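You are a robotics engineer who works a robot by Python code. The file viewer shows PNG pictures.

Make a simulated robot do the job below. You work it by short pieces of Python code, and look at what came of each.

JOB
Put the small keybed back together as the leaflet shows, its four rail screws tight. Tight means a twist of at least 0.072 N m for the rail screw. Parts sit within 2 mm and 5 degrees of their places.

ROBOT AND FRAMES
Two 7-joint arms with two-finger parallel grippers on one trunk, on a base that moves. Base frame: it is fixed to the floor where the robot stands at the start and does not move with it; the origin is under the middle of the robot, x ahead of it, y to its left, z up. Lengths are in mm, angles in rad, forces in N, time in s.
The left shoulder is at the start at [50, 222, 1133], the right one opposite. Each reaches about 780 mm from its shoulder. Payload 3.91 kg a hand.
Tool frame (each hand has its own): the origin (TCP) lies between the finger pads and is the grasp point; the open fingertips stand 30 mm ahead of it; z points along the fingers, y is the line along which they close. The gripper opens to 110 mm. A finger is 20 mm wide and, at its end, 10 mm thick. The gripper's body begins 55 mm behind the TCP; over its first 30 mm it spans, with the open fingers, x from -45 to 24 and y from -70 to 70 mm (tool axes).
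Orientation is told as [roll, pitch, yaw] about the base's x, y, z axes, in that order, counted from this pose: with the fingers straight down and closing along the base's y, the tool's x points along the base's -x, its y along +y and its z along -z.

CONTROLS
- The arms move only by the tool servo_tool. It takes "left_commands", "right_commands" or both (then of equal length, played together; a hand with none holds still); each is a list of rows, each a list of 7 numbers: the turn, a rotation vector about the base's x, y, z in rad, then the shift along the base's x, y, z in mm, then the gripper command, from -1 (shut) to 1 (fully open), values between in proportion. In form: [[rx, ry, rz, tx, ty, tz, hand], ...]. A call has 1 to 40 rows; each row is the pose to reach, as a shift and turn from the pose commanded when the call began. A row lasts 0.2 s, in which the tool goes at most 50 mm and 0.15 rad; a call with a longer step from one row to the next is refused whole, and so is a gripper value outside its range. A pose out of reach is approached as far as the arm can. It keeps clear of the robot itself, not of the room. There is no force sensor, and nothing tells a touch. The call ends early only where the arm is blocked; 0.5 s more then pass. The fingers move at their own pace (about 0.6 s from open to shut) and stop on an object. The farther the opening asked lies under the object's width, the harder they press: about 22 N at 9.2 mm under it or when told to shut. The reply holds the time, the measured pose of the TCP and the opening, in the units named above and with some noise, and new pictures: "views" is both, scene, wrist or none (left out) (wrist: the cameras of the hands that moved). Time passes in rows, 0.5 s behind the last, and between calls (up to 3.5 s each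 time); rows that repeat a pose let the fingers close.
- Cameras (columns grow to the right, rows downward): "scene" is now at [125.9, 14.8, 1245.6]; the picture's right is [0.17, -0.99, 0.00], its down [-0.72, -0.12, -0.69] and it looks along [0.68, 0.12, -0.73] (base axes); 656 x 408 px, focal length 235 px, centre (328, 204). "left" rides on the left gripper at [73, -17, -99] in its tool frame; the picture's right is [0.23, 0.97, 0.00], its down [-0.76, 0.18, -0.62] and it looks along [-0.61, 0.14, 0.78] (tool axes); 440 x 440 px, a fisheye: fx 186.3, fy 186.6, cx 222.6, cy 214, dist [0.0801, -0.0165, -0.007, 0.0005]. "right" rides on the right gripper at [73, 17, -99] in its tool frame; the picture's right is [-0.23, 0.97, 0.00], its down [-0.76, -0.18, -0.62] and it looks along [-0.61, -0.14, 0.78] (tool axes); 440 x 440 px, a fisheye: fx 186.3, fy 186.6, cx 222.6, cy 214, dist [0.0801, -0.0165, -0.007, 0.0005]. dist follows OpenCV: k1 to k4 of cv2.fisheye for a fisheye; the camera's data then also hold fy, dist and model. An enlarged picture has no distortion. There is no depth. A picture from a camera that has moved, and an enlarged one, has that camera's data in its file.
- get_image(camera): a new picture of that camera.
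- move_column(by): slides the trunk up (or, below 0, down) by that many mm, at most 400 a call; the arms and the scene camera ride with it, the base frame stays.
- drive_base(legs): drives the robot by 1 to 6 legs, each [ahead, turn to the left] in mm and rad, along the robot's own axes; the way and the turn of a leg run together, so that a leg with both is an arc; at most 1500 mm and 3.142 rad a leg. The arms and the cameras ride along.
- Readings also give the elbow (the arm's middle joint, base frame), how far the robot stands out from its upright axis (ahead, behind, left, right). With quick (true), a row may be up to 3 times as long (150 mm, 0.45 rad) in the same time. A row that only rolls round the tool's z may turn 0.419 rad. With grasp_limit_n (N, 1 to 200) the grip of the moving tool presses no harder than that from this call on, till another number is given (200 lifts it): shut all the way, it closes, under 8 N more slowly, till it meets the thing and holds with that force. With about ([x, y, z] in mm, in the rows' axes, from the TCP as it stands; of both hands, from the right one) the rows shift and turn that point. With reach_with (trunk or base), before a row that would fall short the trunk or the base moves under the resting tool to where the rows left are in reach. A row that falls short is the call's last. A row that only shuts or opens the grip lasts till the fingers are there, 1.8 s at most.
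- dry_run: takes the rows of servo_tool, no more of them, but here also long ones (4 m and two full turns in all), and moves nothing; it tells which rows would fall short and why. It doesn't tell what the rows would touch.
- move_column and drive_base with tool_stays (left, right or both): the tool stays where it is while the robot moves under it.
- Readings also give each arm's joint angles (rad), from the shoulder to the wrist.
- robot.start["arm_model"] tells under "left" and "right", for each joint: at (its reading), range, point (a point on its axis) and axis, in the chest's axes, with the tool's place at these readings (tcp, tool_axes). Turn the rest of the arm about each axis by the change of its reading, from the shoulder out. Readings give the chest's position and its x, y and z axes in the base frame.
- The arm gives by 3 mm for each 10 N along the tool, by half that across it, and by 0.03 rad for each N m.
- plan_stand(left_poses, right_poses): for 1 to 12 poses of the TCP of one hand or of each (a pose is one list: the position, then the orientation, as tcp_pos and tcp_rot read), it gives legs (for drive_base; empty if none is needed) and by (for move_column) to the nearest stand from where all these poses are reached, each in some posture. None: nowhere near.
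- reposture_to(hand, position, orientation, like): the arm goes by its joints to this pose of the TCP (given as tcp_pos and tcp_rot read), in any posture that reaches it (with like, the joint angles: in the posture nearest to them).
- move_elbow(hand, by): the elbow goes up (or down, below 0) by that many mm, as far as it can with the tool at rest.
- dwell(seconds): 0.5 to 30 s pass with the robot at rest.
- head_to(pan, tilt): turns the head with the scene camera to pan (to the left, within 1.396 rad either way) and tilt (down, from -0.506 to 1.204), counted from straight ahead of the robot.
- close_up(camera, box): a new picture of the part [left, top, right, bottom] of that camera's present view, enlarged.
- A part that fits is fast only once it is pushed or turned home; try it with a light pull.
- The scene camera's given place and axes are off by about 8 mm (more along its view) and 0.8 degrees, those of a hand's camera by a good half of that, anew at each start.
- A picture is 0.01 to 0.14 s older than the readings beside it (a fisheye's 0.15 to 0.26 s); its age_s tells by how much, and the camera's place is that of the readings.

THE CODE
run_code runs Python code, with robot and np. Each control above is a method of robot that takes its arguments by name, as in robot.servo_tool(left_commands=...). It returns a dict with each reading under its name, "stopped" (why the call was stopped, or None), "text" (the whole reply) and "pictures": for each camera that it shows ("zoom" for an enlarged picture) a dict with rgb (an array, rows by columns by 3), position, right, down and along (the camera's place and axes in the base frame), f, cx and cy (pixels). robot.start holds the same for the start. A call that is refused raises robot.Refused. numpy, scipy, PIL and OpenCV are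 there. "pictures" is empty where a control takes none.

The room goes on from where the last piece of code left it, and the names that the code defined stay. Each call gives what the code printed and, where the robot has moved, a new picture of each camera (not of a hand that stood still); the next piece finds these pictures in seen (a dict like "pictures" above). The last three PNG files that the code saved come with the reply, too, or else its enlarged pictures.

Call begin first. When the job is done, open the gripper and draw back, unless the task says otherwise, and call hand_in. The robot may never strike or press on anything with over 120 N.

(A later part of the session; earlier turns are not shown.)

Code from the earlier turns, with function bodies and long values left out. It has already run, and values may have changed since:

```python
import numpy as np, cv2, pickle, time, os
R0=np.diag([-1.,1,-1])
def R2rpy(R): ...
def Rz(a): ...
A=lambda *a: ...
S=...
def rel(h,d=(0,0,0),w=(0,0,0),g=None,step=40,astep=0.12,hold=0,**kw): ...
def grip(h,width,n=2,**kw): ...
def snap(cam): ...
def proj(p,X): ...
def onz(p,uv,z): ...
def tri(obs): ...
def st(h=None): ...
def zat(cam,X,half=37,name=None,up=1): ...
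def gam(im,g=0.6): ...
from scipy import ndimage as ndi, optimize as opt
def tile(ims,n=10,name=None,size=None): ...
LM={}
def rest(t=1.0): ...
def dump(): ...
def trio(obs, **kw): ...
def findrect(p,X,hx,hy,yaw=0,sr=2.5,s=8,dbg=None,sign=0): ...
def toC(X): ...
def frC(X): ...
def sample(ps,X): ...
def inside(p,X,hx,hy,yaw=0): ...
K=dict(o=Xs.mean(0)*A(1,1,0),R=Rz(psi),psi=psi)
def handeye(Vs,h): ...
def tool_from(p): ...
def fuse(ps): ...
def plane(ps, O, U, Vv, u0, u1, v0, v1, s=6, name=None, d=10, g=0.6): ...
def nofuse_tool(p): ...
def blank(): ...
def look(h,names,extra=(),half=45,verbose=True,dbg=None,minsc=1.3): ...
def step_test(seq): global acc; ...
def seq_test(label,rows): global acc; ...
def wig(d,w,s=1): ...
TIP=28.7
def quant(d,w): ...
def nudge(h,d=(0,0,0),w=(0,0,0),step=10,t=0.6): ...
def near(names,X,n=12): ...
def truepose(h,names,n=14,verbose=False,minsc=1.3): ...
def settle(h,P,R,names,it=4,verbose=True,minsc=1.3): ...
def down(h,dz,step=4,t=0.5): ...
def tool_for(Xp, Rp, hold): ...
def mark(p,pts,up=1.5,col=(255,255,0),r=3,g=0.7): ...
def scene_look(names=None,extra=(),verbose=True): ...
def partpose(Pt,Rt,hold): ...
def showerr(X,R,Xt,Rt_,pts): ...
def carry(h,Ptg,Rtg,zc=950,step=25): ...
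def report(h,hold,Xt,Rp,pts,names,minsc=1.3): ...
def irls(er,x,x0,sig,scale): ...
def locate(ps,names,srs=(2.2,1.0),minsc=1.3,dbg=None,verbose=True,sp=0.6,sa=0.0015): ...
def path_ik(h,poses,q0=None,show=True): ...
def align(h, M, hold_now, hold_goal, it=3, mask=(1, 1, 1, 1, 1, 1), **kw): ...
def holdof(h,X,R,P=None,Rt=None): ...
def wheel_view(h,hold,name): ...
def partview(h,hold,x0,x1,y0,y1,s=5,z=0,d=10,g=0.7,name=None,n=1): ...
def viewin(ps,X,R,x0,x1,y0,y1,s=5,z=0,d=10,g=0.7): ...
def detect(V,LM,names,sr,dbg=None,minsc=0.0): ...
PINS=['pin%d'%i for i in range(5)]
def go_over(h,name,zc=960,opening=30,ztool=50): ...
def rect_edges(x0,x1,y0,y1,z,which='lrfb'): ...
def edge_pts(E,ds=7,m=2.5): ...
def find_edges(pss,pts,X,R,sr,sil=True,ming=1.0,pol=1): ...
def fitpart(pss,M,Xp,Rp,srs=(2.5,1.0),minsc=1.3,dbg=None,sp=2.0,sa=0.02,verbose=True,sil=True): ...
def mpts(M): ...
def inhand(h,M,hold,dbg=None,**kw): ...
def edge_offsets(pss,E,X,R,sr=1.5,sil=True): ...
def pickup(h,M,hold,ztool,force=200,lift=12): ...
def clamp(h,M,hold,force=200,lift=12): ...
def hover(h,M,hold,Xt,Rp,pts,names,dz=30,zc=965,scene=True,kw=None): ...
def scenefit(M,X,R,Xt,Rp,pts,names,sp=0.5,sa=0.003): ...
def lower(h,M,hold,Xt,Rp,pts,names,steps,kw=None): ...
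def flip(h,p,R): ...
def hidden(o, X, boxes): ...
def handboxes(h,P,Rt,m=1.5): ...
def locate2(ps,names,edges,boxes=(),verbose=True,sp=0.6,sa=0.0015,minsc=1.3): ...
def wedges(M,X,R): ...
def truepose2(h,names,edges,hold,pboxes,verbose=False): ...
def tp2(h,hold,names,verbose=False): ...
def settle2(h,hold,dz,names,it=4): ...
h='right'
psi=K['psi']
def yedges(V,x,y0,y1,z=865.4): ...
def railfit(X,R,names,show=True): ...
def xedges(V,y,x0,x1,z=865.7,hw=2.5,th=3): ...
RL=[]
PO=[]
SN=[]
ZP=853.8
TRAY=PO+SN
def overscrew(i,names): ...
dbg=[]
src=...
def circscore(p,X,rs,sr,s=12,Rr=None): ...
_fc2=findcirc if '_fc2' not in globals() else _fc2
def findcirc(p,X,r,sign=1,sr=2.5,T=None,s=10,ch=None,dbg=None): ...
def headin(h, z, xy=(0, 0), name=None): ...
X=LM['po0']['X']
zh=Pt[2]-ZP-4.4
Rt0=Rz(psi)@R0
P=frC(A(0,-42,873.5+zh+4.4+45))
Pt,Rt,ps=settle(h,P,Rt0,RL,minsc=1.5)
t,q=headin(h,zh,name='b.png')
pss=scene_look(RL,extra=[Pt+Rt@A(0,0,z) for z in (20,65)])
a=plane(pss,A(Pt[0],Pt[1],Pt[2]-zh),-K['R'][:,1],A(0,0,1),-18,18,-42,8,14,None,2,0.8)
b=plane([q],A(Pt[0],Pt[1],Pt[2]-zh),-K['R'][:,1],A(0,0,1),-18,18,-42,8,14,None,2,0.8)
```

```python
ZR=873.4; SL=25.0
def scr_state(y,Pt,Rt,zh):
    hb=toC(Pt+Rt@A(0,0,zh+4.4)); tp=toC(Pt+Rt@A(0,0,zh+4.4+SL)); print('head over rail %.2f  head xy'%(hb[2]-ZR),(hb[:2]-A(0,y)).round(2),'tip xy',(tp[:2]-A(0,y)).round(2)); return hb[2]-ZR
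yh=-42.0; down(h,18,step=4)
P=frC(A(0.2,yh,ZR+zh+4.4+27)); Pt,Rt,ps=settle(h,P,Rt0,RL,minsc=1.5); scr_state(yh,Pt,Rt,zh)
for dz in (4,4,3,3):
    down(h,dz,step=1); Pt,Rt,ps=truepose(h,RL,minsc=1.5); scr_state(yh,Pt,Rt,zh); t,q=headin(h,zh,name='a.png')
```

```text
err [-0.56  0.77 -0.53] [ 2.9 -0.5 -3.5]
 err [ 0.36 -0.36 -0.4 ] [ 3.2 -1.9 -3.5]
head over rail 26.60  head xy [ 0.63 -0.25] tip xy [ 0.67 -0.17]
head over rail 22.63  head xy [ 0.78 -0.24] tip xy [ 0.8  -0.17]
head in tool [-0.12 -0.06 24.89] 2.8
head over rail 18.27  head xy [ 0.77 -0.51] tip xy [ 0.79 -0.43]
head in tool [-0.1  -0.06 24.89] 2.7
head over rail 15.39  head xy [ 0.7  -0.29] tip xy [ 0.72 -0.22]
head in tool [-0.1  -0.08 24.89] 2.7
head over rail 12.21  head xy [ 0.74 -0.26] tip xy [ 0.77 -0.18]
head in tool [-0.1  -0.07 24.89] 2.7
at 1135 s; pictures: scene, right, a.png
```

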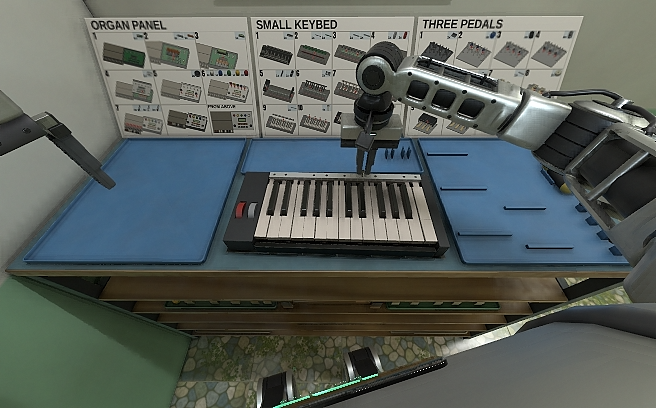

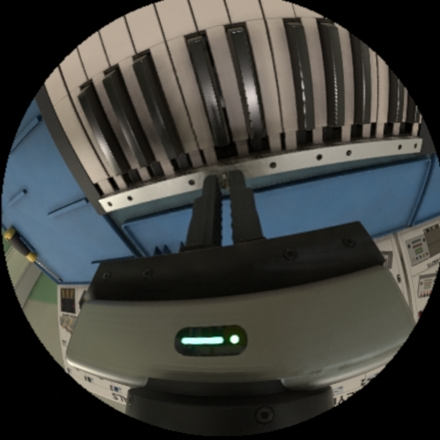

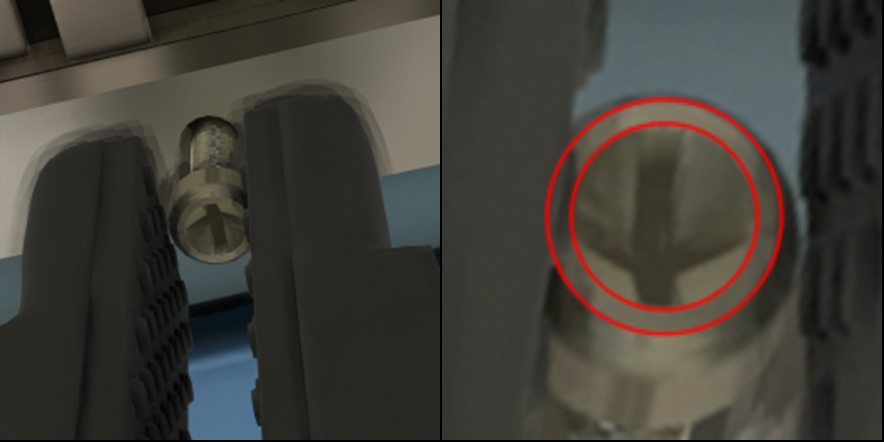

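```python
nudge(h,[-0.75,0.1,0])
for dz in (3,2,1,1,1):
    down(h,dz,step=1); Pt,Rt,ps=truepose(h,RL,minsc=1.5); scr_state(yh,Pt,Rt,zh); t,q=headin(h,zh,name='a.png')
```

```text
head over rail 9.78  head xy [-0.17 -0.17] tip xy [-0.13 -0.11]
head in tool [-0.1  -0.08 24.89] 2.8
head over rail 7.86  head xy [-0.16 -0.94] tip xy [-0.13 -0.87]
head in tool [-0.1  -0.06 24.89] 2.8
head over rail 6.79  head xy [-0.13 -1.24] tip xy [-0.12 -1.15]
head in tool [-0.1  -0.05 24.89] 2.8
head over rail 5.80  head xy [-0.22 -0.97] tip xy [-0.19 -0.9 ]
head in tool [-0.1  -0.05 24.89] 2.8
head over rail 4.71  head xy [-0.27 -0.32] tip xy [-0.25 -0.23]
head in tool [-0.05 -0.04 24.89] 2.8
at 1141 s; pictures: scene, right, a.png
```

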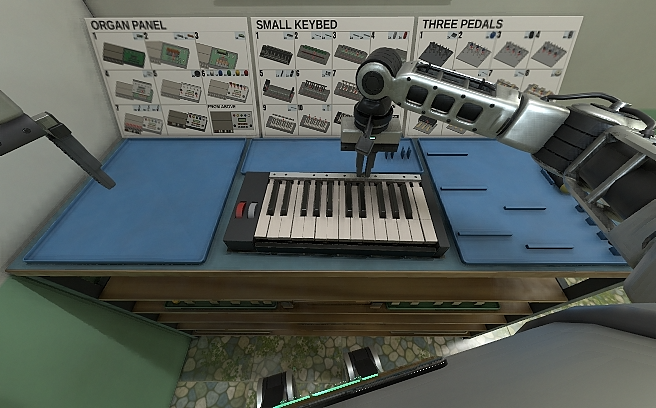

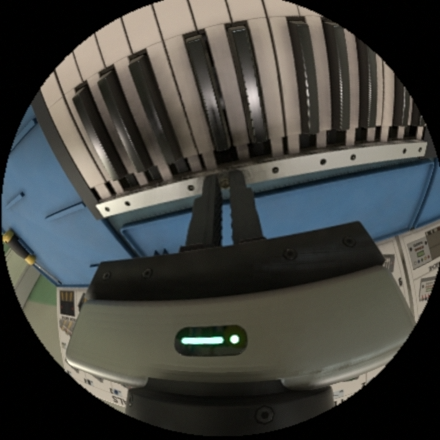

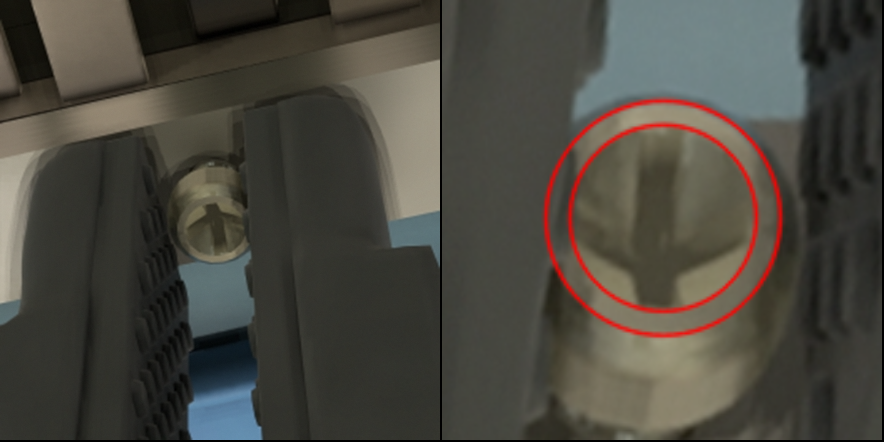

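```python
for dz in (1,1):
    down(h,dz,step=1); Pt,Rt,ps=truepose(h,RL,minsc=1.5); hb=scr_state(yh,Pt,Rt,zh); t,q=headin(h,zh,name='a.png')
    if abs(t[0]+0.1)>0.25: break
st(h)
```

```text
head over rail 3.36  head xy [-0.24  0.01] tip xy [-0.23  0.1 ]
head in tool [ 0.2   0.02 24.89] 2.7
right [503.6 -70.5 906.6] [ 0.003 -0.001 -0.039] w 8.1 q [ 1.19  0.7  -1.23  1.65  1.3  -1.68  1.17] elb [ 366. -320. 1070.]
at 1142 s; pictures: scene, a.png
```

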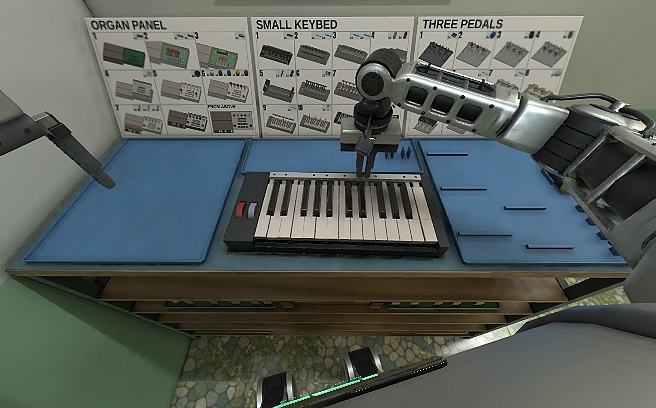

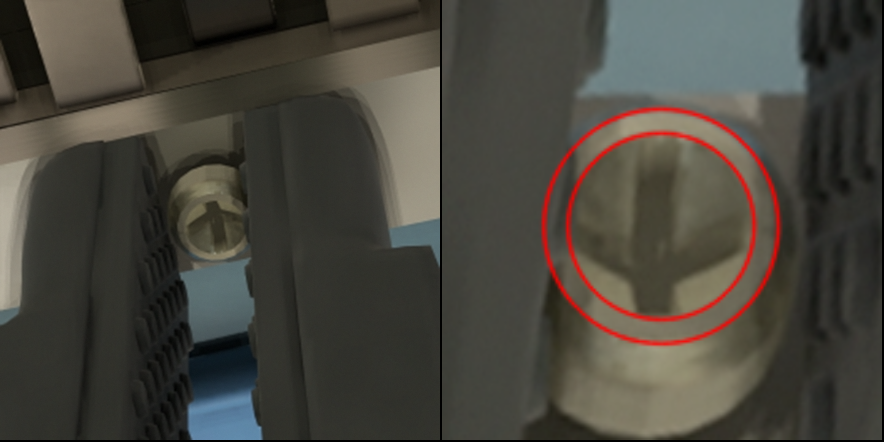

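```python
src='''
def headpos(h,y,z,name=None,sr=1.5,names=None):
    # head top by the hand's camera and the head camera, in chassis axes
    names=names or RL
    Pt,Rt,ps=truepose(h,names,minsc=1.5); X=frC(A(0,y,z)); q=zat(h,X,half=26); q['corr']=ps[0]['corr']
    pss=scene_look(names,extra=[X],verbose=False); s_=zat('scene',X,half=22); s_['corr']=pss[0]['corr']
    Y1,s1,d1=circscore(q,X,(2.88,3.62),sr); Y2,s2,d2=circscore(s_,X,(2.88,3.62),sr+0.7)
    Y,e=tri([(q,proj(q,Y1)),(s_,proj(s_,Y2))]); c=toC(Y)
    print('head top',c.round(2),'gap %.2f'%(c[2]-4.4-ZR),e,round(s1,1),round(s2,1),'| wrist only',toC(Y1).round(2),'scene only',toC(Y2).round(2))
    if name: tile([q['rgb'],cv2.resize(d1,(440,440)),cv2.resize(d2,(440,440))],3,name)
    return c,Pt,Rt
'''
open('/workdir/lib30.py','w').write(src); exec(src)
c,Pt,Rt=headpos(h,yh,ZR+4.4+3.2,'a.png')
dbg=[]; Pt,Rt,ps=truepose(h,RL,minsc=1.5); O=detect([ps],LM,PINS,1.0,dbg,1.0)
print([(o[1],(toC(onz(o[2],o[3],873.55))-toC(LM[o[1]]['X'])).round(2)) for o in O])
```

```text
head top [  0.2  -42.21 880.  ] gap 2.20 [0.11, 0.11] 2.8 2.9 | wrist only [ -0.36 -41.99 881.  ] scene only [ -0.83 -42.15 881.  ]
[('pin1', array([ 0.06, -0.09, -0.  ])), ('pin2', array([ 0.1, -0.1, -0. ])), ('pin3', array([ 0.05, -0.17, -0.  ])), ('pin4', array([ 0.07, -0.13, -0.  ]))]
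at 1142 s; pictures: a.png
```

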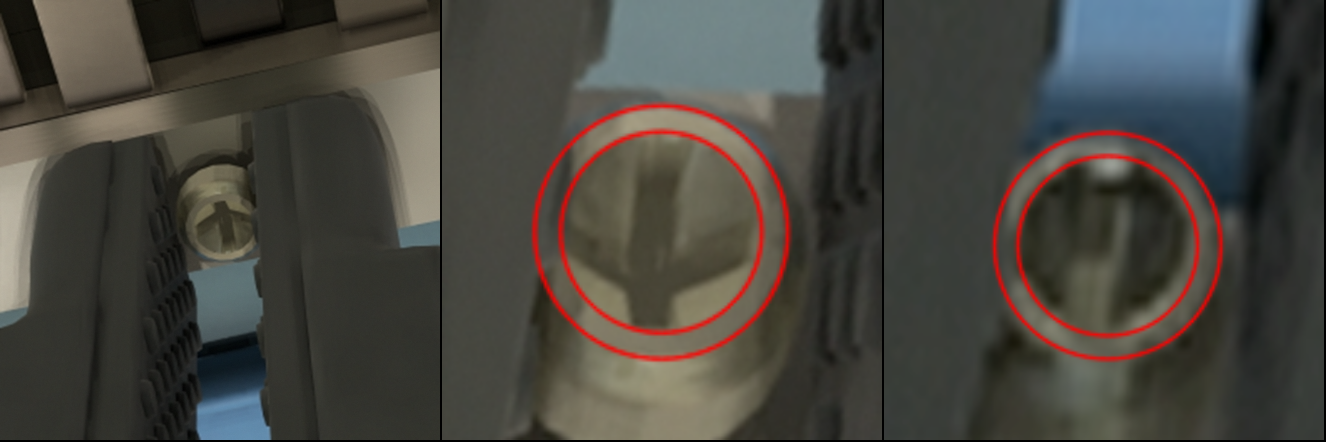

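```python
def turn(h,a,dz=0,astep=0.2,g=None,**kw):
    r=rel(h,[0,0,dz],[0,0,a],g=g,astep=astep,**kw); rest(0.5); return r
turn(h,-np.pi/2); st(h)
c,Pt,Rt=headpos(h,yh,880,'a.png'); print(toC(Pt).round(2),R2rpy(Rt).round(4))
```

```text
right [503.7 -70.2 906.5] [ 0.008  0.    -1.611] w 8.1 q [ 1.12  0.67 -1.12  1.66  1.22 -1.74  2.73] elb [ 358. -316. 1051.]
few landmarks 3 3
head top [ -0.12 -41.65 879.46] gap 1.66 [0.81, 0.81] 2.7 0.5 | wrist only [  0.15 -42.23 880.  ] scene only [ -1.28 -40.81 880.  ]
[  0.05 -41.91 905.96] [ 0.008  0.001 -1.612]
at 1145 s; pictures: scene, right, a.png
```

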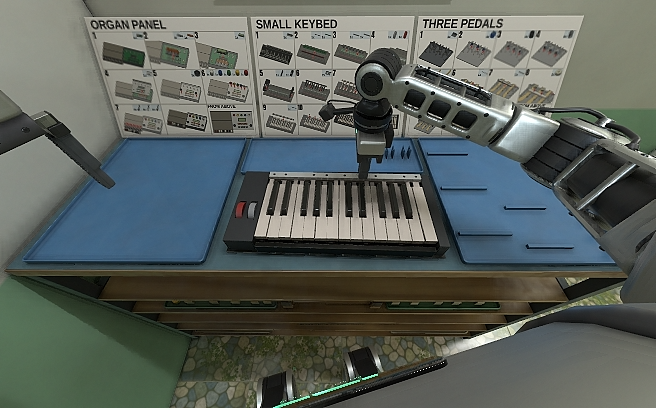

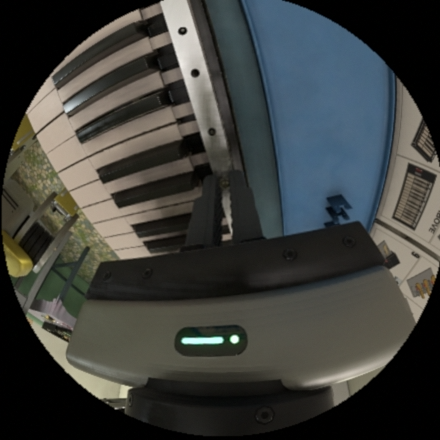

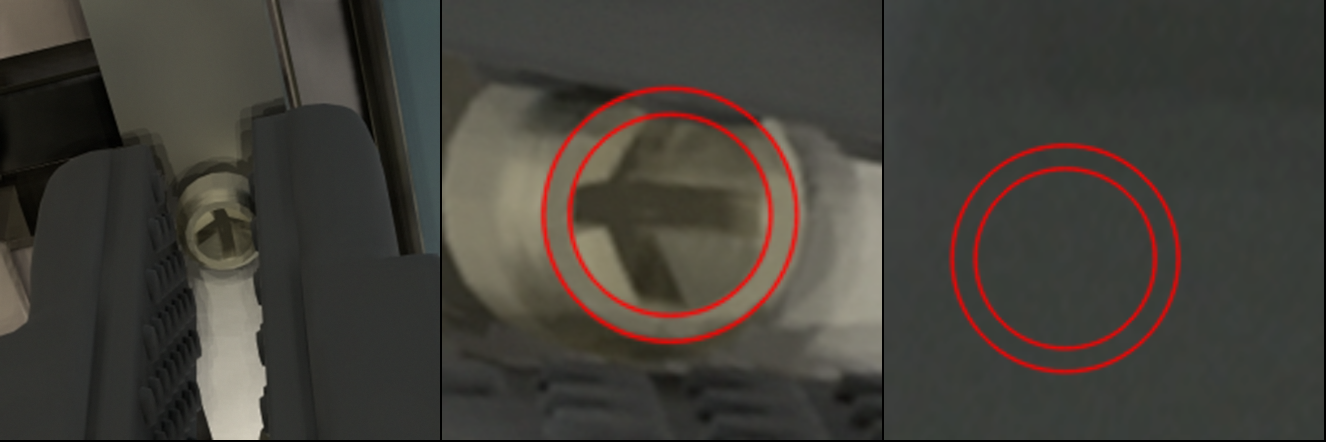

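```python
grip(h,16); turn(h,np.pi/2); st(h)
c,Pt,Rt=headpos(h,yh,880,'a.png'); print(toC(Pt).round(2),R2rpy(Rt).round(4))
rel(h,[0,0,12],step=3); rest(0.5)
c,Pt,Rt=headpos(h,yh,880,'b.png'); print(toC(Pt).round(2),R2rpy(Rt).round(4))
```

```text
right [503.9 -69.5 906.7] [-0.001 -0.004 -0.037] w 16.1 q [ 1.19  0.7  -1.23  1.66  1.28 -1.68  1.17] elb [ 364. -321. 1071.]
head top [  0.43 -42.11 879.45] gap 1.65 [0.1, 0.1] 3.5 3.8 | wrist only [  0.13 -41.95 880.  ] scene only [ -0.13 -42.11 880.  ]
[ -0.57 -41.93 906.48] [-0.001 -0.004 -0.037]
head top [  0.29 -42.05 879.75] gap 1.95 [0.06, 0.06] 3.1 3.1 | wrist only [  0.17 -41.96 880.  ] scene only [  0.04 -42.07 880.  ]
[ -0.79 -41.8  918.17] [ 0.001 -0.006 -0.038]
at 1149 s; pictures: scene, right, a.png, b.png
```

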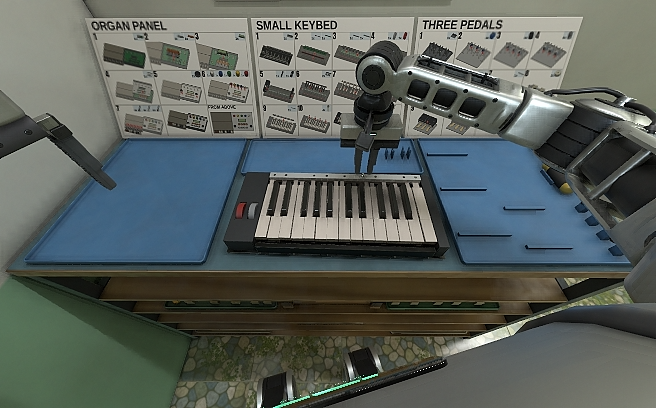

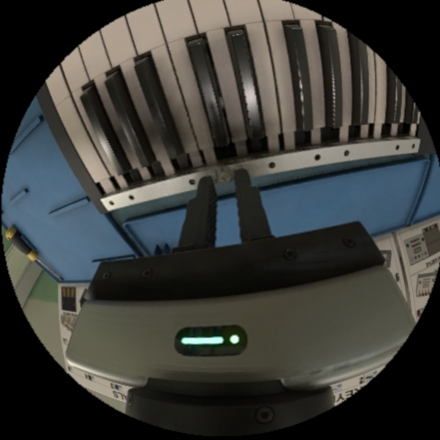

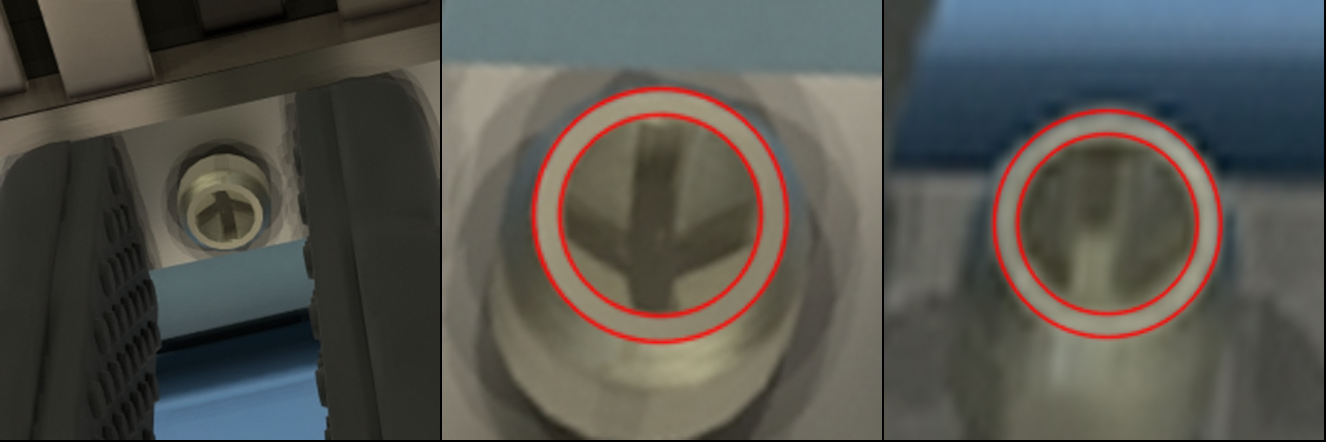

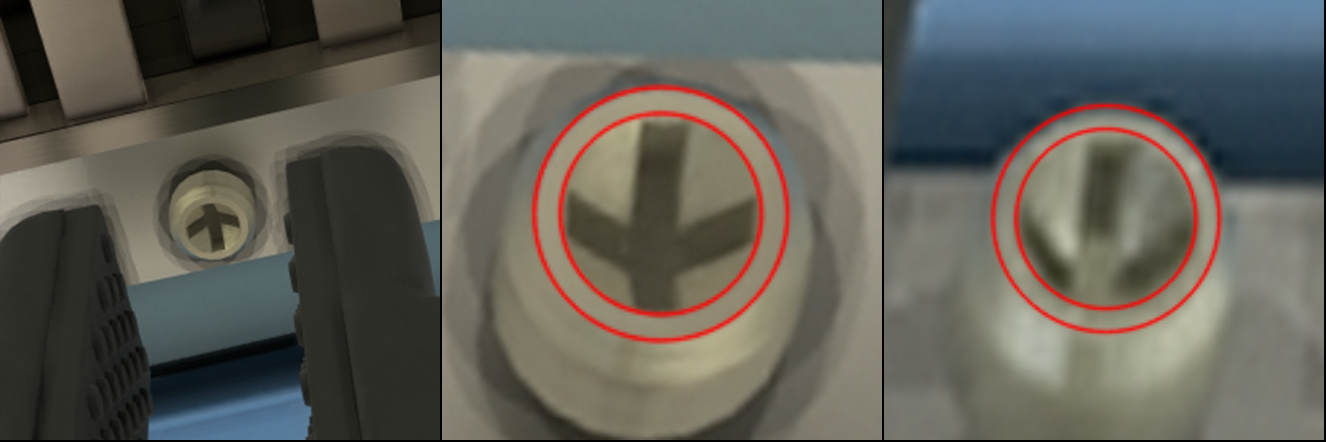

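```python
src='''
def getscrew(i,names):
    X=LM[PO[i]]['X']; P=A(X[0],X[1],ZP+TIP+9)
    carry(h,P,R0,zc=955,step=30); grip(h,15); rest(0.5)
    settle(h,P,R0,names,it=2,verbose=False); down(h,7,step=2)
    Pt,Rt,ps=truepose(h,names); zh=Pt[2]-ZP-4.4
    for k in range(3):
        t,q=headin(h,zh); 
        if not nudge(h,Rt@A(t[0]+0.1,t[1],0)): break
        Pt,Rt,ps=truepose(h,names); zh=Pt[2]-ZP-4.4
    dz=round(Pt[2]-TIP-ZP-0.6)
    if dz: down(h,dz,step=1)
    Pt,Rt,ps=truepose(h,names); zh=Pt[2]-ZP-4.4; print('tips over post %.2f'%(Pt[2]-TIP-ZP)); t,q=headin(h,zh)
    grip(h,0,n=3,grasp_limit_n=10); rest(0.5); t0,q=headin(h,zh)
    rel(h,[0,0,6],step=1); rest(0.5); t,q=headin(h,zh,name='b.png'); print('width',S[h+'_width'])
    assert np.abs(t-t0).max()<0.3 and 7<S[h+'_width']<9.5
    rel(h,[0,0,34],step=3); return zh,t
def putscrew(y,zh,t0,names,aim=(0.1,0)):
    P=frC(A(aim[0],y+aim[1],ZR+zh+4.4+32)); carry(h,P,Rt0,zc=965,step=30)
    t,q=headin(h,zh,name='b.png'); assert np.abs(t-t0).max()<0.3
    P=P-Rt0@A(t[0],t[1],0); settle(h,P,Rt0,names,it=2,minsc=1.5,verbose=False); down(h,5,step=2)
    Pt,Rt,ps=settle(h,P-A(0,0,5),Rt0,names,minsc=1.5); hb=scr_state(y,Pt+Rt@A(t[0],t[1],0),Rt,zh)
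    for dz in (4,4,3,3,3,2,2,1,1):
        down(h,dz,step=1); Pt,Rt,ps=truepose(h,names,minsc=1.5); hb2=scr_state(y,Pt+Rt@A(t0[0],t0[1],0),Rt,zh); t,q=headin(h,zh,name='a.png')
        if np.abs(t-t0).max()>0.25 or hb-hb2<dz-0.8: print('met something'); break
        hb=hb2
        if hb<20 and hb>6: 
            e=P-Pt; nudge(h,[e[0],e[1],0]) if np.hypot(e[0],e[1])>0.75 else None
    return hb2
'''
open('/workdir/lib31.py','w').write(src); exec(src)
RN=[k for k in RL if k!='R5']+PINS
zh,t0=getscrew(1,[k for k in TRAY if k!='sh0'])
hb=putscrew(42.0,zh,t0,[k for k in RN if k!='R3'],aim=(0.15,0))
```

```text
head in tool [ 1.23  0.5  26.49] 3.6
head in tool [ 0.25 -0.43 26.56] 3.6
tips over post 0.14
head in tool [ 0.33 -0.46 24.44] 3.6
head in tool [ 0.28 -0.06 24.44] 2.7
head in tool [ 0.3  -0.04 24.44] 2.8
width 7.8
head in tool [ 0.27 -0.05 24.44] 2.6
 err [-0.65 -0.28 -0.34] [-1.7  3.1 -0.9]
head over rail 26.66  head xy [-0.58 -0.35] tip xy [-0.66 -0.4 ]
head over rail 23.01  head xy [-0.59 -0.36] tip xy [-0.68 -0.4 ]
head in tool [ 0.27 -0.05 24.44] 2.6
head over rail 18.58  head xy [-0.55 -0.34] tip xy [-0.6 -0.4]
head in tool [ 0.29 -0.06 24.44] 2.6
head over rail 15.77  head xy [-0.51 -0.3 ] tip xy [-0.59 -0.35]
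head in tool [ 0.29 -0.05 24.44] 2.6
head over rail 13.10  head xy [-0.47 -0.3 ] tip xy [-0.56 -0.34]
head in tool [ 0.29 -0.07 24.44] 2.6
head over rail 9.83  head xy [-0.48 -0.3 ] tip xy [-0.56 -0.35]
head in tool [ 0.29 -0.08 24.44] 2.7
head over rail 7.67  head xy [-0.46 -0.27] tip xy [-0.54 -0.31]
head in tool [ 0.29 -0.02 24.44] 2.5
head over rail 6.21  head xy [-0.4  -0.27] tip xy [-0.48 -0.32]
head in tool [ 0.31  0.03 24.44] 2.6
head over rail 5.15  head xy [-0.49 -0.2 ] tip xy [-0.57 -0.24]
head in tool [ 0.3   0.01 24.44] 2.5
head over rail 4.06  head xy [-0.46 -0.16] tip xy [-0.53 -0.22]
head in tool [ 0.31  0.04 24.44] 2.6
at 1190 s; pictures: scene, right, b.png, a.png
```

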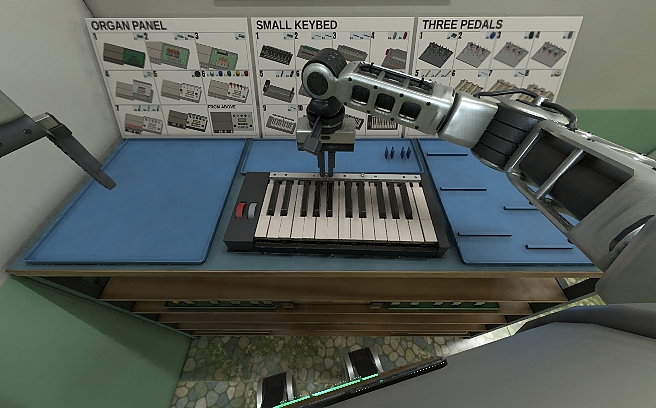

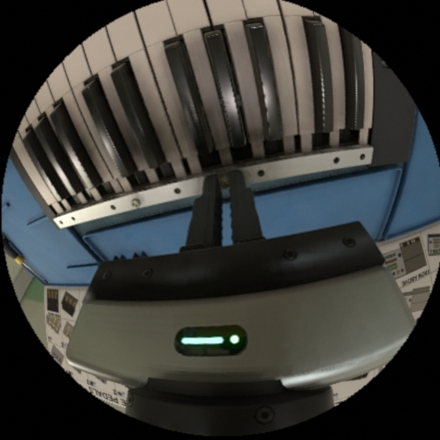

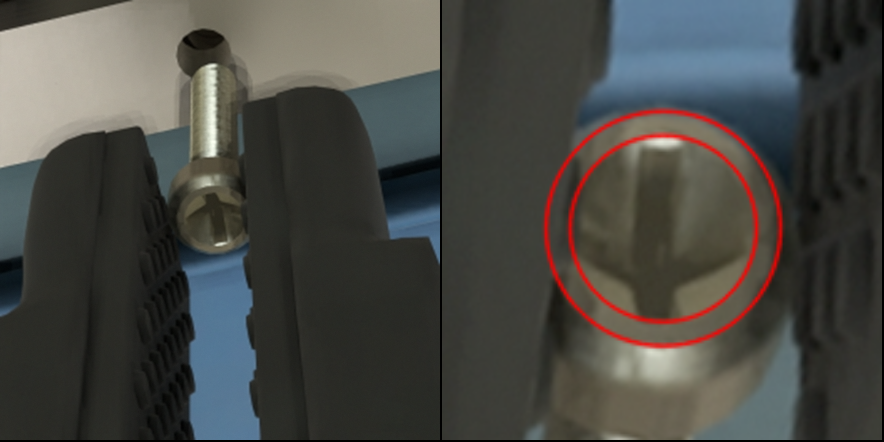

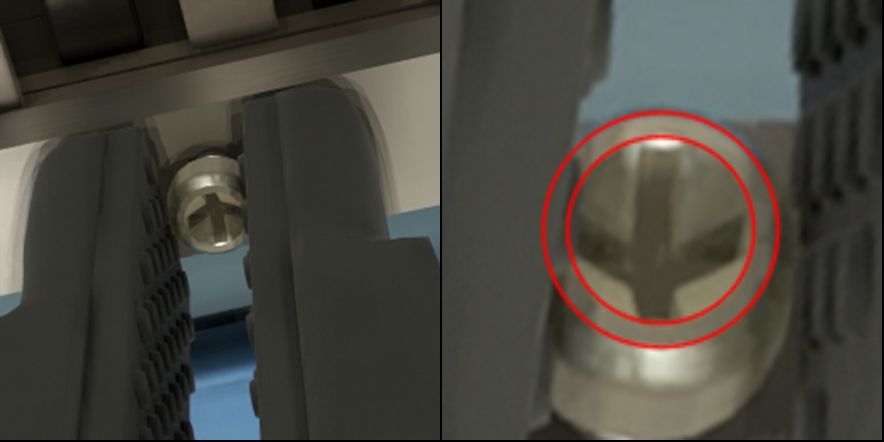

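```python
yh=42.0; RN=[k for k in RN if k!='R3']
c,Pt,Rt=headpos(h,yh,ZR+4.4+4,names=RN)
for dz in (1,1):
    down(h,dz,step=1); Pt,Rt,ps=truepose(h,RN,minsc=1.5); hb=scr_state(yh,Pt+Rt@A(t0[0],t0[1],0),Rt,zh); t,q=headin(h,zh)
    c,Pt,Rt=headpos(h,yh,ZR+4.4+hb-0.3,'a.png',names=RN)
    if np.abs(t-t0).max()>0.25: break
```

```text
head top [  0.17  41.7  880.8 ] gap 3.00 [0.07, 0.07] 2.6 3.3 | wrist only [ -0.43  41.89 881.8 ] scene only [ -0.8   41.59 881.8 ]
head over rail 3.44  head xy [-0.41 -0.04] tip xy [-0.46 -0.08]
head in tool [ 0.4   0.   24.44] 2.5
head top [  0.04  41.84 880.19] gap 2.39 [0.04, 0.04] 2.5 3.2 | wrist only [ -0.4   41.97 880.94] scene only [ -0.7   41.78 880.94]
head over rail 3.43  head xy [-0.4  -0.03] tip xy [-0.45 -0.07]
head in tool [ 0.41  0.02 24.44] 2.6
head top [  0.01  41.87 880.23] gap 2.43 [0.03, 0.03] 2.7 3.2 | wrist only [ -0.4   41.98 880.93] scene only [ -0.68  41.81 880.93]
at 1192 s; pictures: scene, a.png
```

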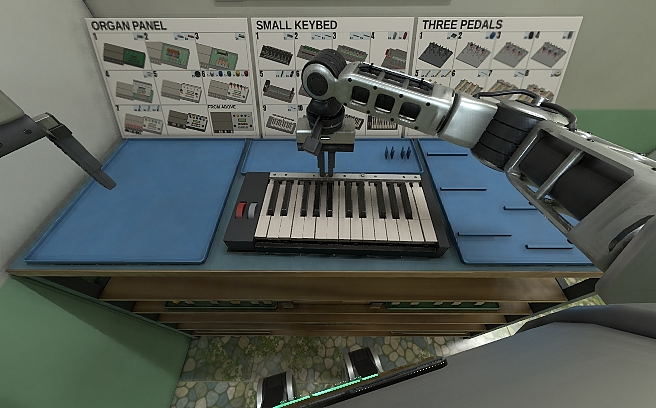

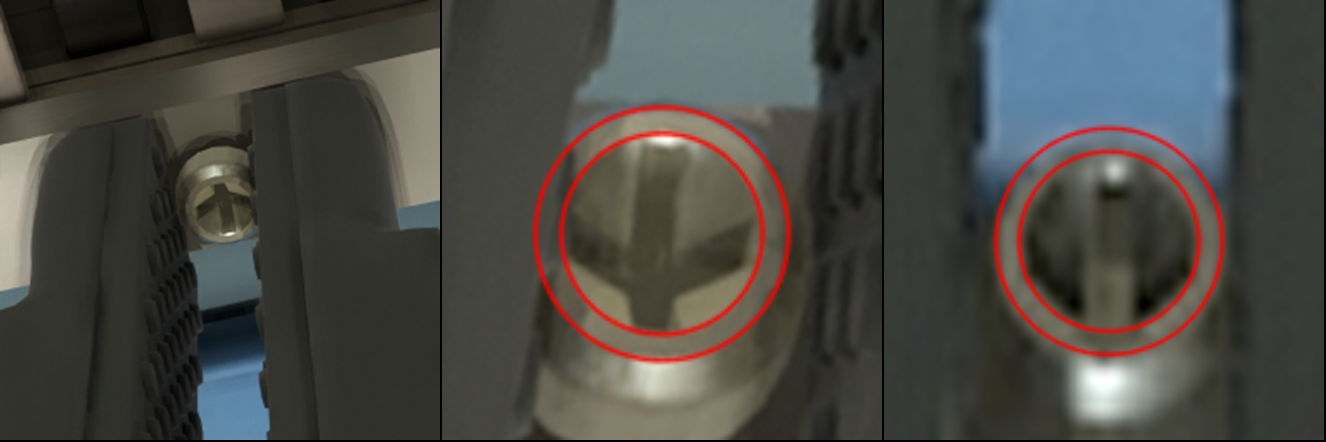

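```python
def startscrew(yh,names):
    turn(h,-np.pi/2); grip(h,16); rel(h,[0,0,10],step=3); turn(h,np.pi/2)
    return headpos(h,yh,880,'a.png',names=names)
startscrew(yh,RN)
zh,t0=getscrew(2,[k for k in TRAY if k not in('sh0','sh1')])
yh=-137.85; RN=[k for k in RN if k!='R7']
hb=putscrew(yh,zh,t0,RN,aim=(0.3,0))
```

```text
head top [  0.21  41.91 879.75] gap 1.95 [0.04, 0.04] 3.1 3.2 | wrist only [  0.07  41.97 880.  ] scene only [ -0.02  41.86 880.  ]
head in tool [ 0.77  0.91 25.84] 3.7
head in tool [-0.54  0.01 26.23] 3.8
tips over post 0.97
head in tool [-0.55 -0.06 25.27] 3.8
head in tool [-0.62 -0.05 25.27] 2.7
head in tool [-0.62 -0.1  25.27] 2.7
width 8.1
head in tool [-0.65 -0.04 25.27] 2.6
 err [0.47 0.67 0.42] [-3.3  2.5 -1.8]
 err [ 0.33 -0.4   0.45] [-3.9  0.7 -1.9]
head over rail 27.45  head xy [ 0.63 -0.5 ] tip xy [ 0.62 -0.6 ]
head over rail 23.08  head xy [ 0.79 -0.57] tip xy [ 0.72 -0.67]
head in tool [-0.62 -0.1  25.27] 2.6
head over rail 18.81  head xy [ 0.68 -0.6 ] tip xy [ 0.63 -0.69]
head in tool [-0.62 -0.09 25.27] 2.5
head over rail 16.92  head xy [ 0.73 -0.53] tip xy [ 0.68 -0.63]
head in tool [-0.62 -0.1  25.27] 2.6
met something
at 1235 s; pictures: scene, right, b.png, a.png
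```

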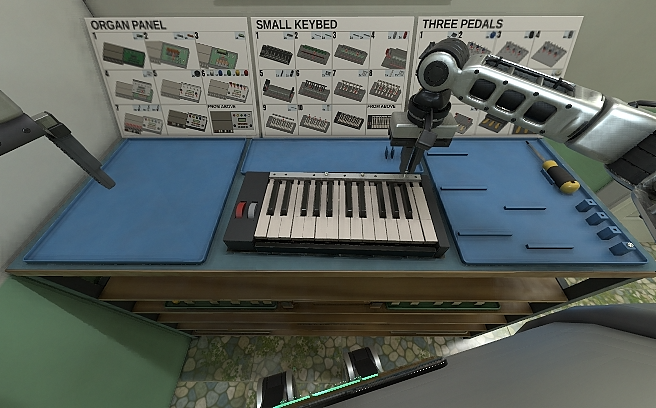

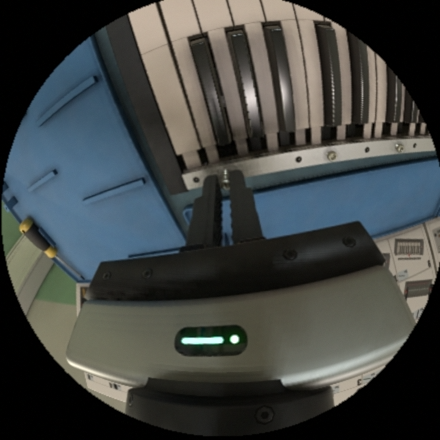

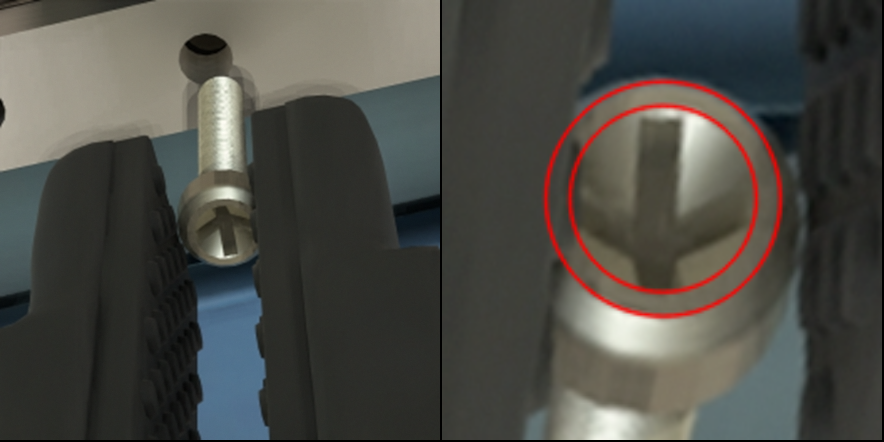

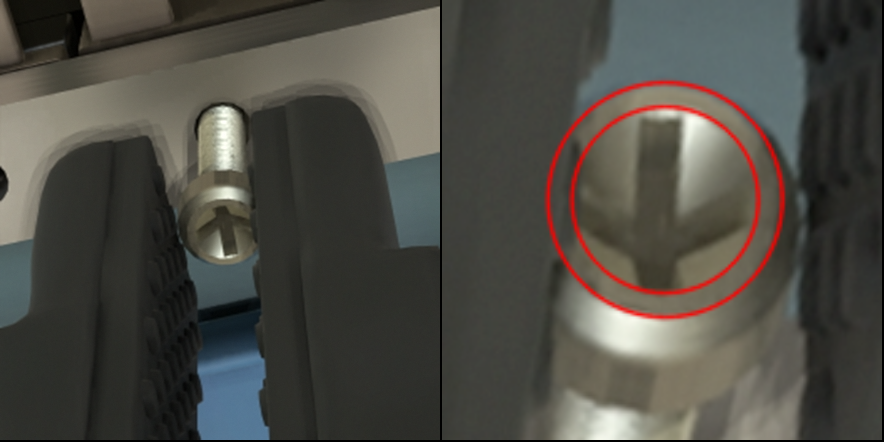

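```python
src='''
def feed(y,zh,t0,names,steps,hb=None):
    if hb is None:
        Pt,Rt,ps=truepose(h,names,minsc=1.5); hb=scr_state(y,Pt+Rt@A(t0[0],t0[1],0),Rt,zh)
    for dz in steps:
        down(h,dz,step=1); Pt,Rt,ps=truepose(h,names,minsc=1.5); hb2=scr_state(y,Pt+Rt@A(t0[0],t0[1],0),Rt,zh); t,q=headin(h,zh,name='a.png')
        if np.abs(t-t0).max()>0.3 or hb-hb2<dz-0.85: print('met something'); break
        hb=hb2
    return hb2
'''
open('/workdir/lib32.py','w').write(src); exec(src)
rel(h,[0,0,2],step=1); nudge(h,[-0.2,0.9,0])
hb=feed(yh,zh,t0,RN,(2,2,3,3,2,1,1))
```

```text
head over rail 18.56  head xy [0.66 0.4 ] tip xy [0.61 0.3 ]
head over rail 16.46  head xy [0.58 0.43] tip xy [0.53 0.33]
head in tool [-0.62 -0.13 25.27] 2.6
head over rail 13.95  head xy [0.68 0.52] tip xy [0.64 0.42]
head in tool [-0.61 -0.11 25.27] 2.6
head over rail 11.54  head xy [0.69 0.62] tip xy [0.64 0.53]
head in tool [-0.62 -0.08 25.27] 2.6
head over rail 8.62  head xy [0.83 0.59] tip xy [0.76 0.51]
head in tool [-0.62 -0.13 25.27] 2.6
head over rail 6.61  head xy [0.74 0.61] tip xy [0.68 0.53]
head in tool [-0.62 -0.06 25.27] 2.6
head over rail 5.77  head xy [0.83 0.49] tip xy [0.76 0.4 ]
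head in tool [-0.62 -0.05 25.27] 2.5
head over rail 4.51  head xy [0.57 0.33] tip xy [0.54 0.27]
head in tool [-0.04 -0.06 25.27] 2.6
met something
at 1245 s; pictures: scene, right, a.png
```

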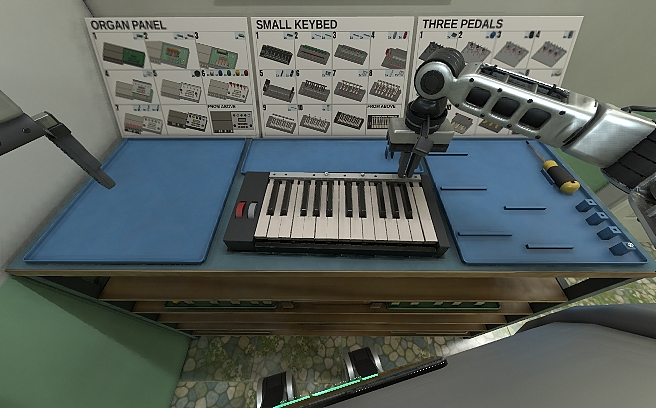

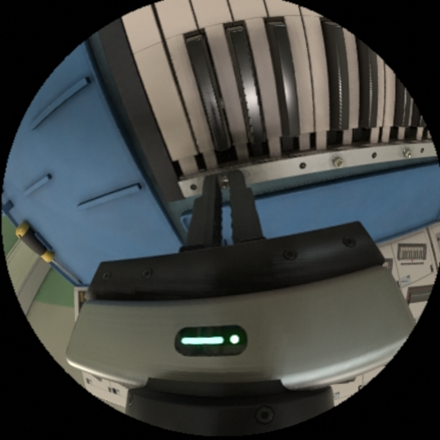

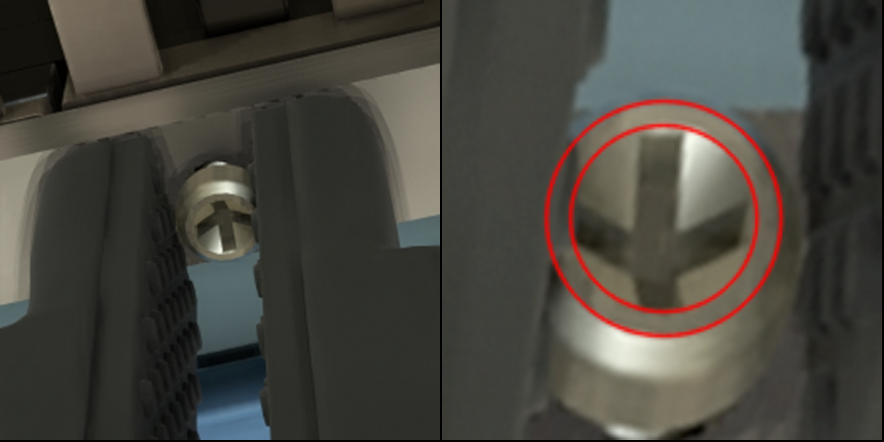

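```python
c,Pt,Rt=headpos(h,yh,ZR+4.4+3.5,names=RN)
nudge(h,[-0.8,-0.3,0]); down(h,1,step=1)
c,Pt,Rt=headpos(h,yh,ZR+4.4+2.6,names=RN); print(toC(Pt).round(2))
startscrew(yh,RN);
```

```text
head top [   0.17 -137.58  881.89] gap 4.09 [0.09, 0.09] 2.7 1.9 | wrist only [   0.56 -137.58  881.3 ] scene only [   0.71 -137.9   881.3 ]
head top [  -0.04 -137.94  880.42] gap 2.62 [0.05, 0.05] 2.6 1.7 | wrist only [   0.  -137.9  880.4] scene only [  -0.06 -137.99  880.4 ]
[  -0.25 -137.59  906.26]
head top [   0.15 -137.89  880.01] gap 2.21 [0.05, 0.05] 3.4 2.9 | wrist only [   0.18 -137.85  880.  ] scene only [   0.12 -137.93  880.  ]
at 1254 s; pictures: scene, right, a.png
```

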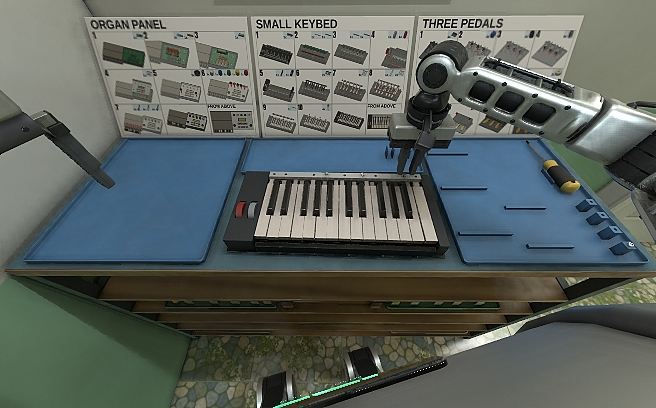

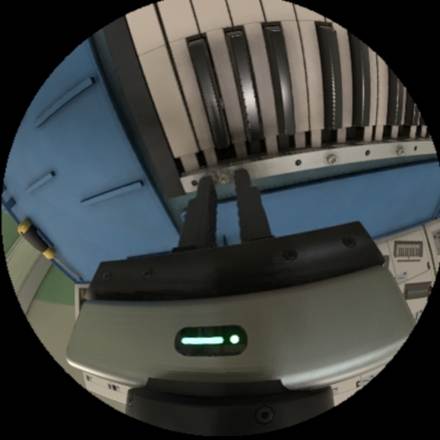

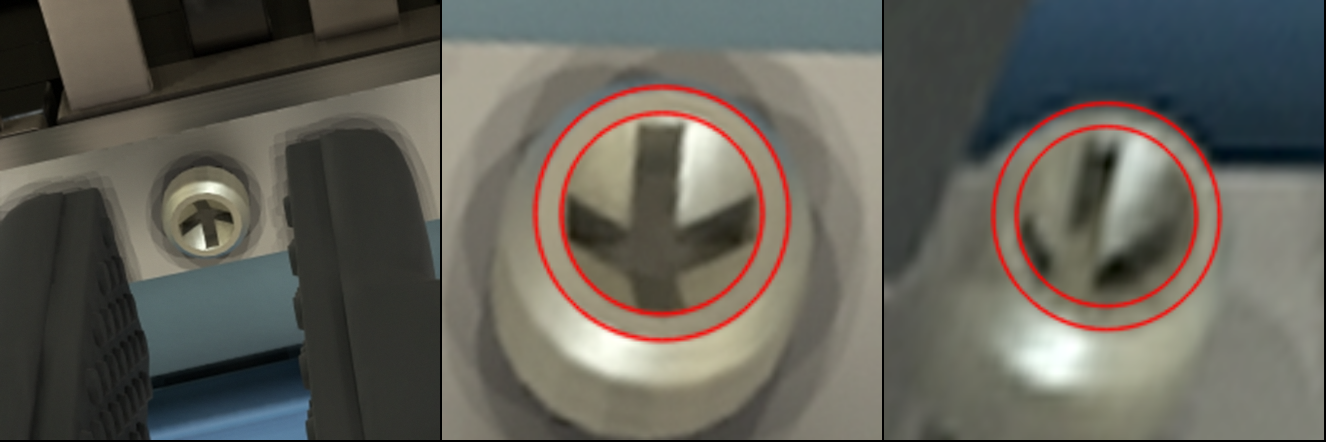

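```python
path_ik(h,[(A(400,-400,955),R0),(A(332,-573,955),R0),(A(332,-573,883),R0)])
zh,t0=getscrew(3,[k for k in TRAY if k not in('sh0','sh1','sh2')])
yh=137.85; RN=[k for k in RN if k!='R1']
hb=putscrew(yh,zh,t0,RN,aim=(0.0,0.1))
```

```text
[ 400. -400.  955.] [ 0.99  1.82 -1.12  1.97  1.65 -1.41  0.42] err 0.0006 elb [ 132. -499. 1188.]
[ 332. -573.  955.] [ 1.03  2.07 -1.36  1.61  1.82 -1.3  -0.22] err 0.0005 elb [  64. -493. 1219.]
[ 332. -573.  883.] [ 1.03  1.98 -1.56  1.58  1.8  -1.09 -0.22] err 0.0001 elb [  86. -498. 1203.]
few landmarks 3 3
few landmarks 3 2
head in tool [ 0.66  0.14 26.52] 3.8
few landmarks 3 2
head in tool [-0.48  0.12 25.05] 3.9
few landmarks 3 2
tips over post 0.75
head in tool [-0.48  0.12 25.05] 3.9
head in tool [-0.44 -0.01 25.05] 3.0
head in tool [-0.44 -0.03 25.05] 2.7
width 7.9
head in tool [-0.46 -0.07 25.05] 2.7
 err [-0.04 -0.33  0.52] [-3.4  1.2  0. ]
head over rail 27.52  head xy [-0.05 -0.33] tip xy [-0.08 -0.42]
head over rail 23.85  head xy [-0.45 -0.54] tip xy [-0.53 -0.61]
head in tool [-0.47 -0.07 25.05] 2.7
head over rail 19.70  head xy [-0.77  0.46] tip xy [-0.8   0.35]
head in tool [-0.47 -0.05 25.05] 2.7
head over rail 16.40  head xy [ 0.6  -0.15] tip xy [ 0.55 -0.28]
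head in tool [-0.46 -0.02 25.05] 2.7
head over rail 14.51  head xy [0.76 0.1 ] tip xy [0.74 0.  ]
head in tool [-0.47 -0.03 25.05] 2.7
met something
at 1290 s; pictures: scene, right, b.png, a.png
```

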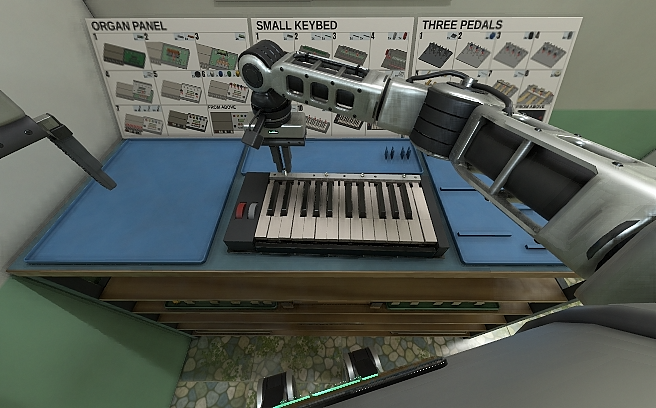

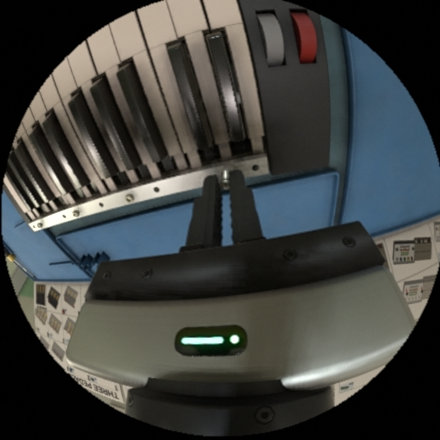

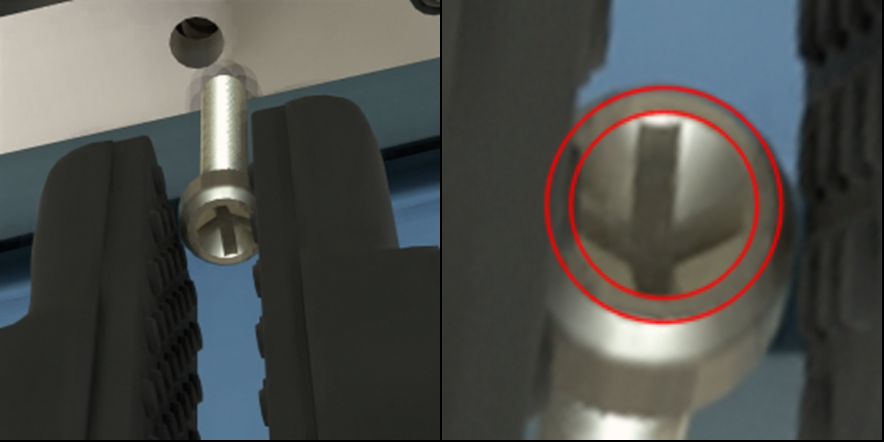

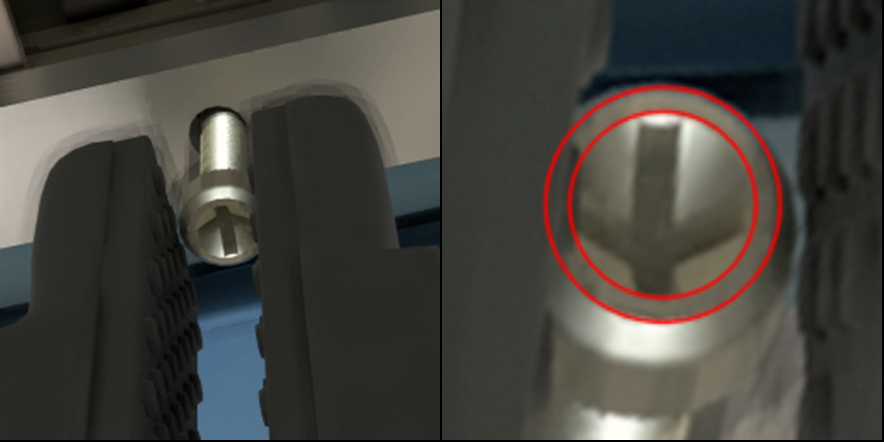

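```python
rel(h,[0,0,1],step=1); nudge(h,[-0.8,0,0])
hb=feed(yh,zh,t0,RN,(2,2,2,2,2,1))
```

```text
head over rail 14.31  head xy [-0.18 -0.21] tip xy [-0.26 -0.31]
head over rail 12.68  head xy [-0.24 -0.15] tip xy [-0.29 -0.22]
head in tool [-0.44  0.01 25.05] 2.7
head over rail 10.50  head xy [-0.12 -0.15] tip xy [-0.17 -0.23]
head in tool [-0.44  0.01 25.05] 2.7
head over rail 8.51  head xy [-0.3 -0.1] tip xy [-0.33 -0.19]
head in tool [-0.44 -0.   25.05] 2.7
head over rail 6.38  head xy [-0.2  -0.12] tip xy [-0.25 -0.22]
head in tool [-0.44  0.03 25.05] 2.6
head over rail 4.18  head xy [-0.08 -0.28] tip xy [-0.11 -0.39]
head in tool [-0.13  0.07 25.05] 2.6
met something
at 1297 s; pictures: scene, right, a.png
```

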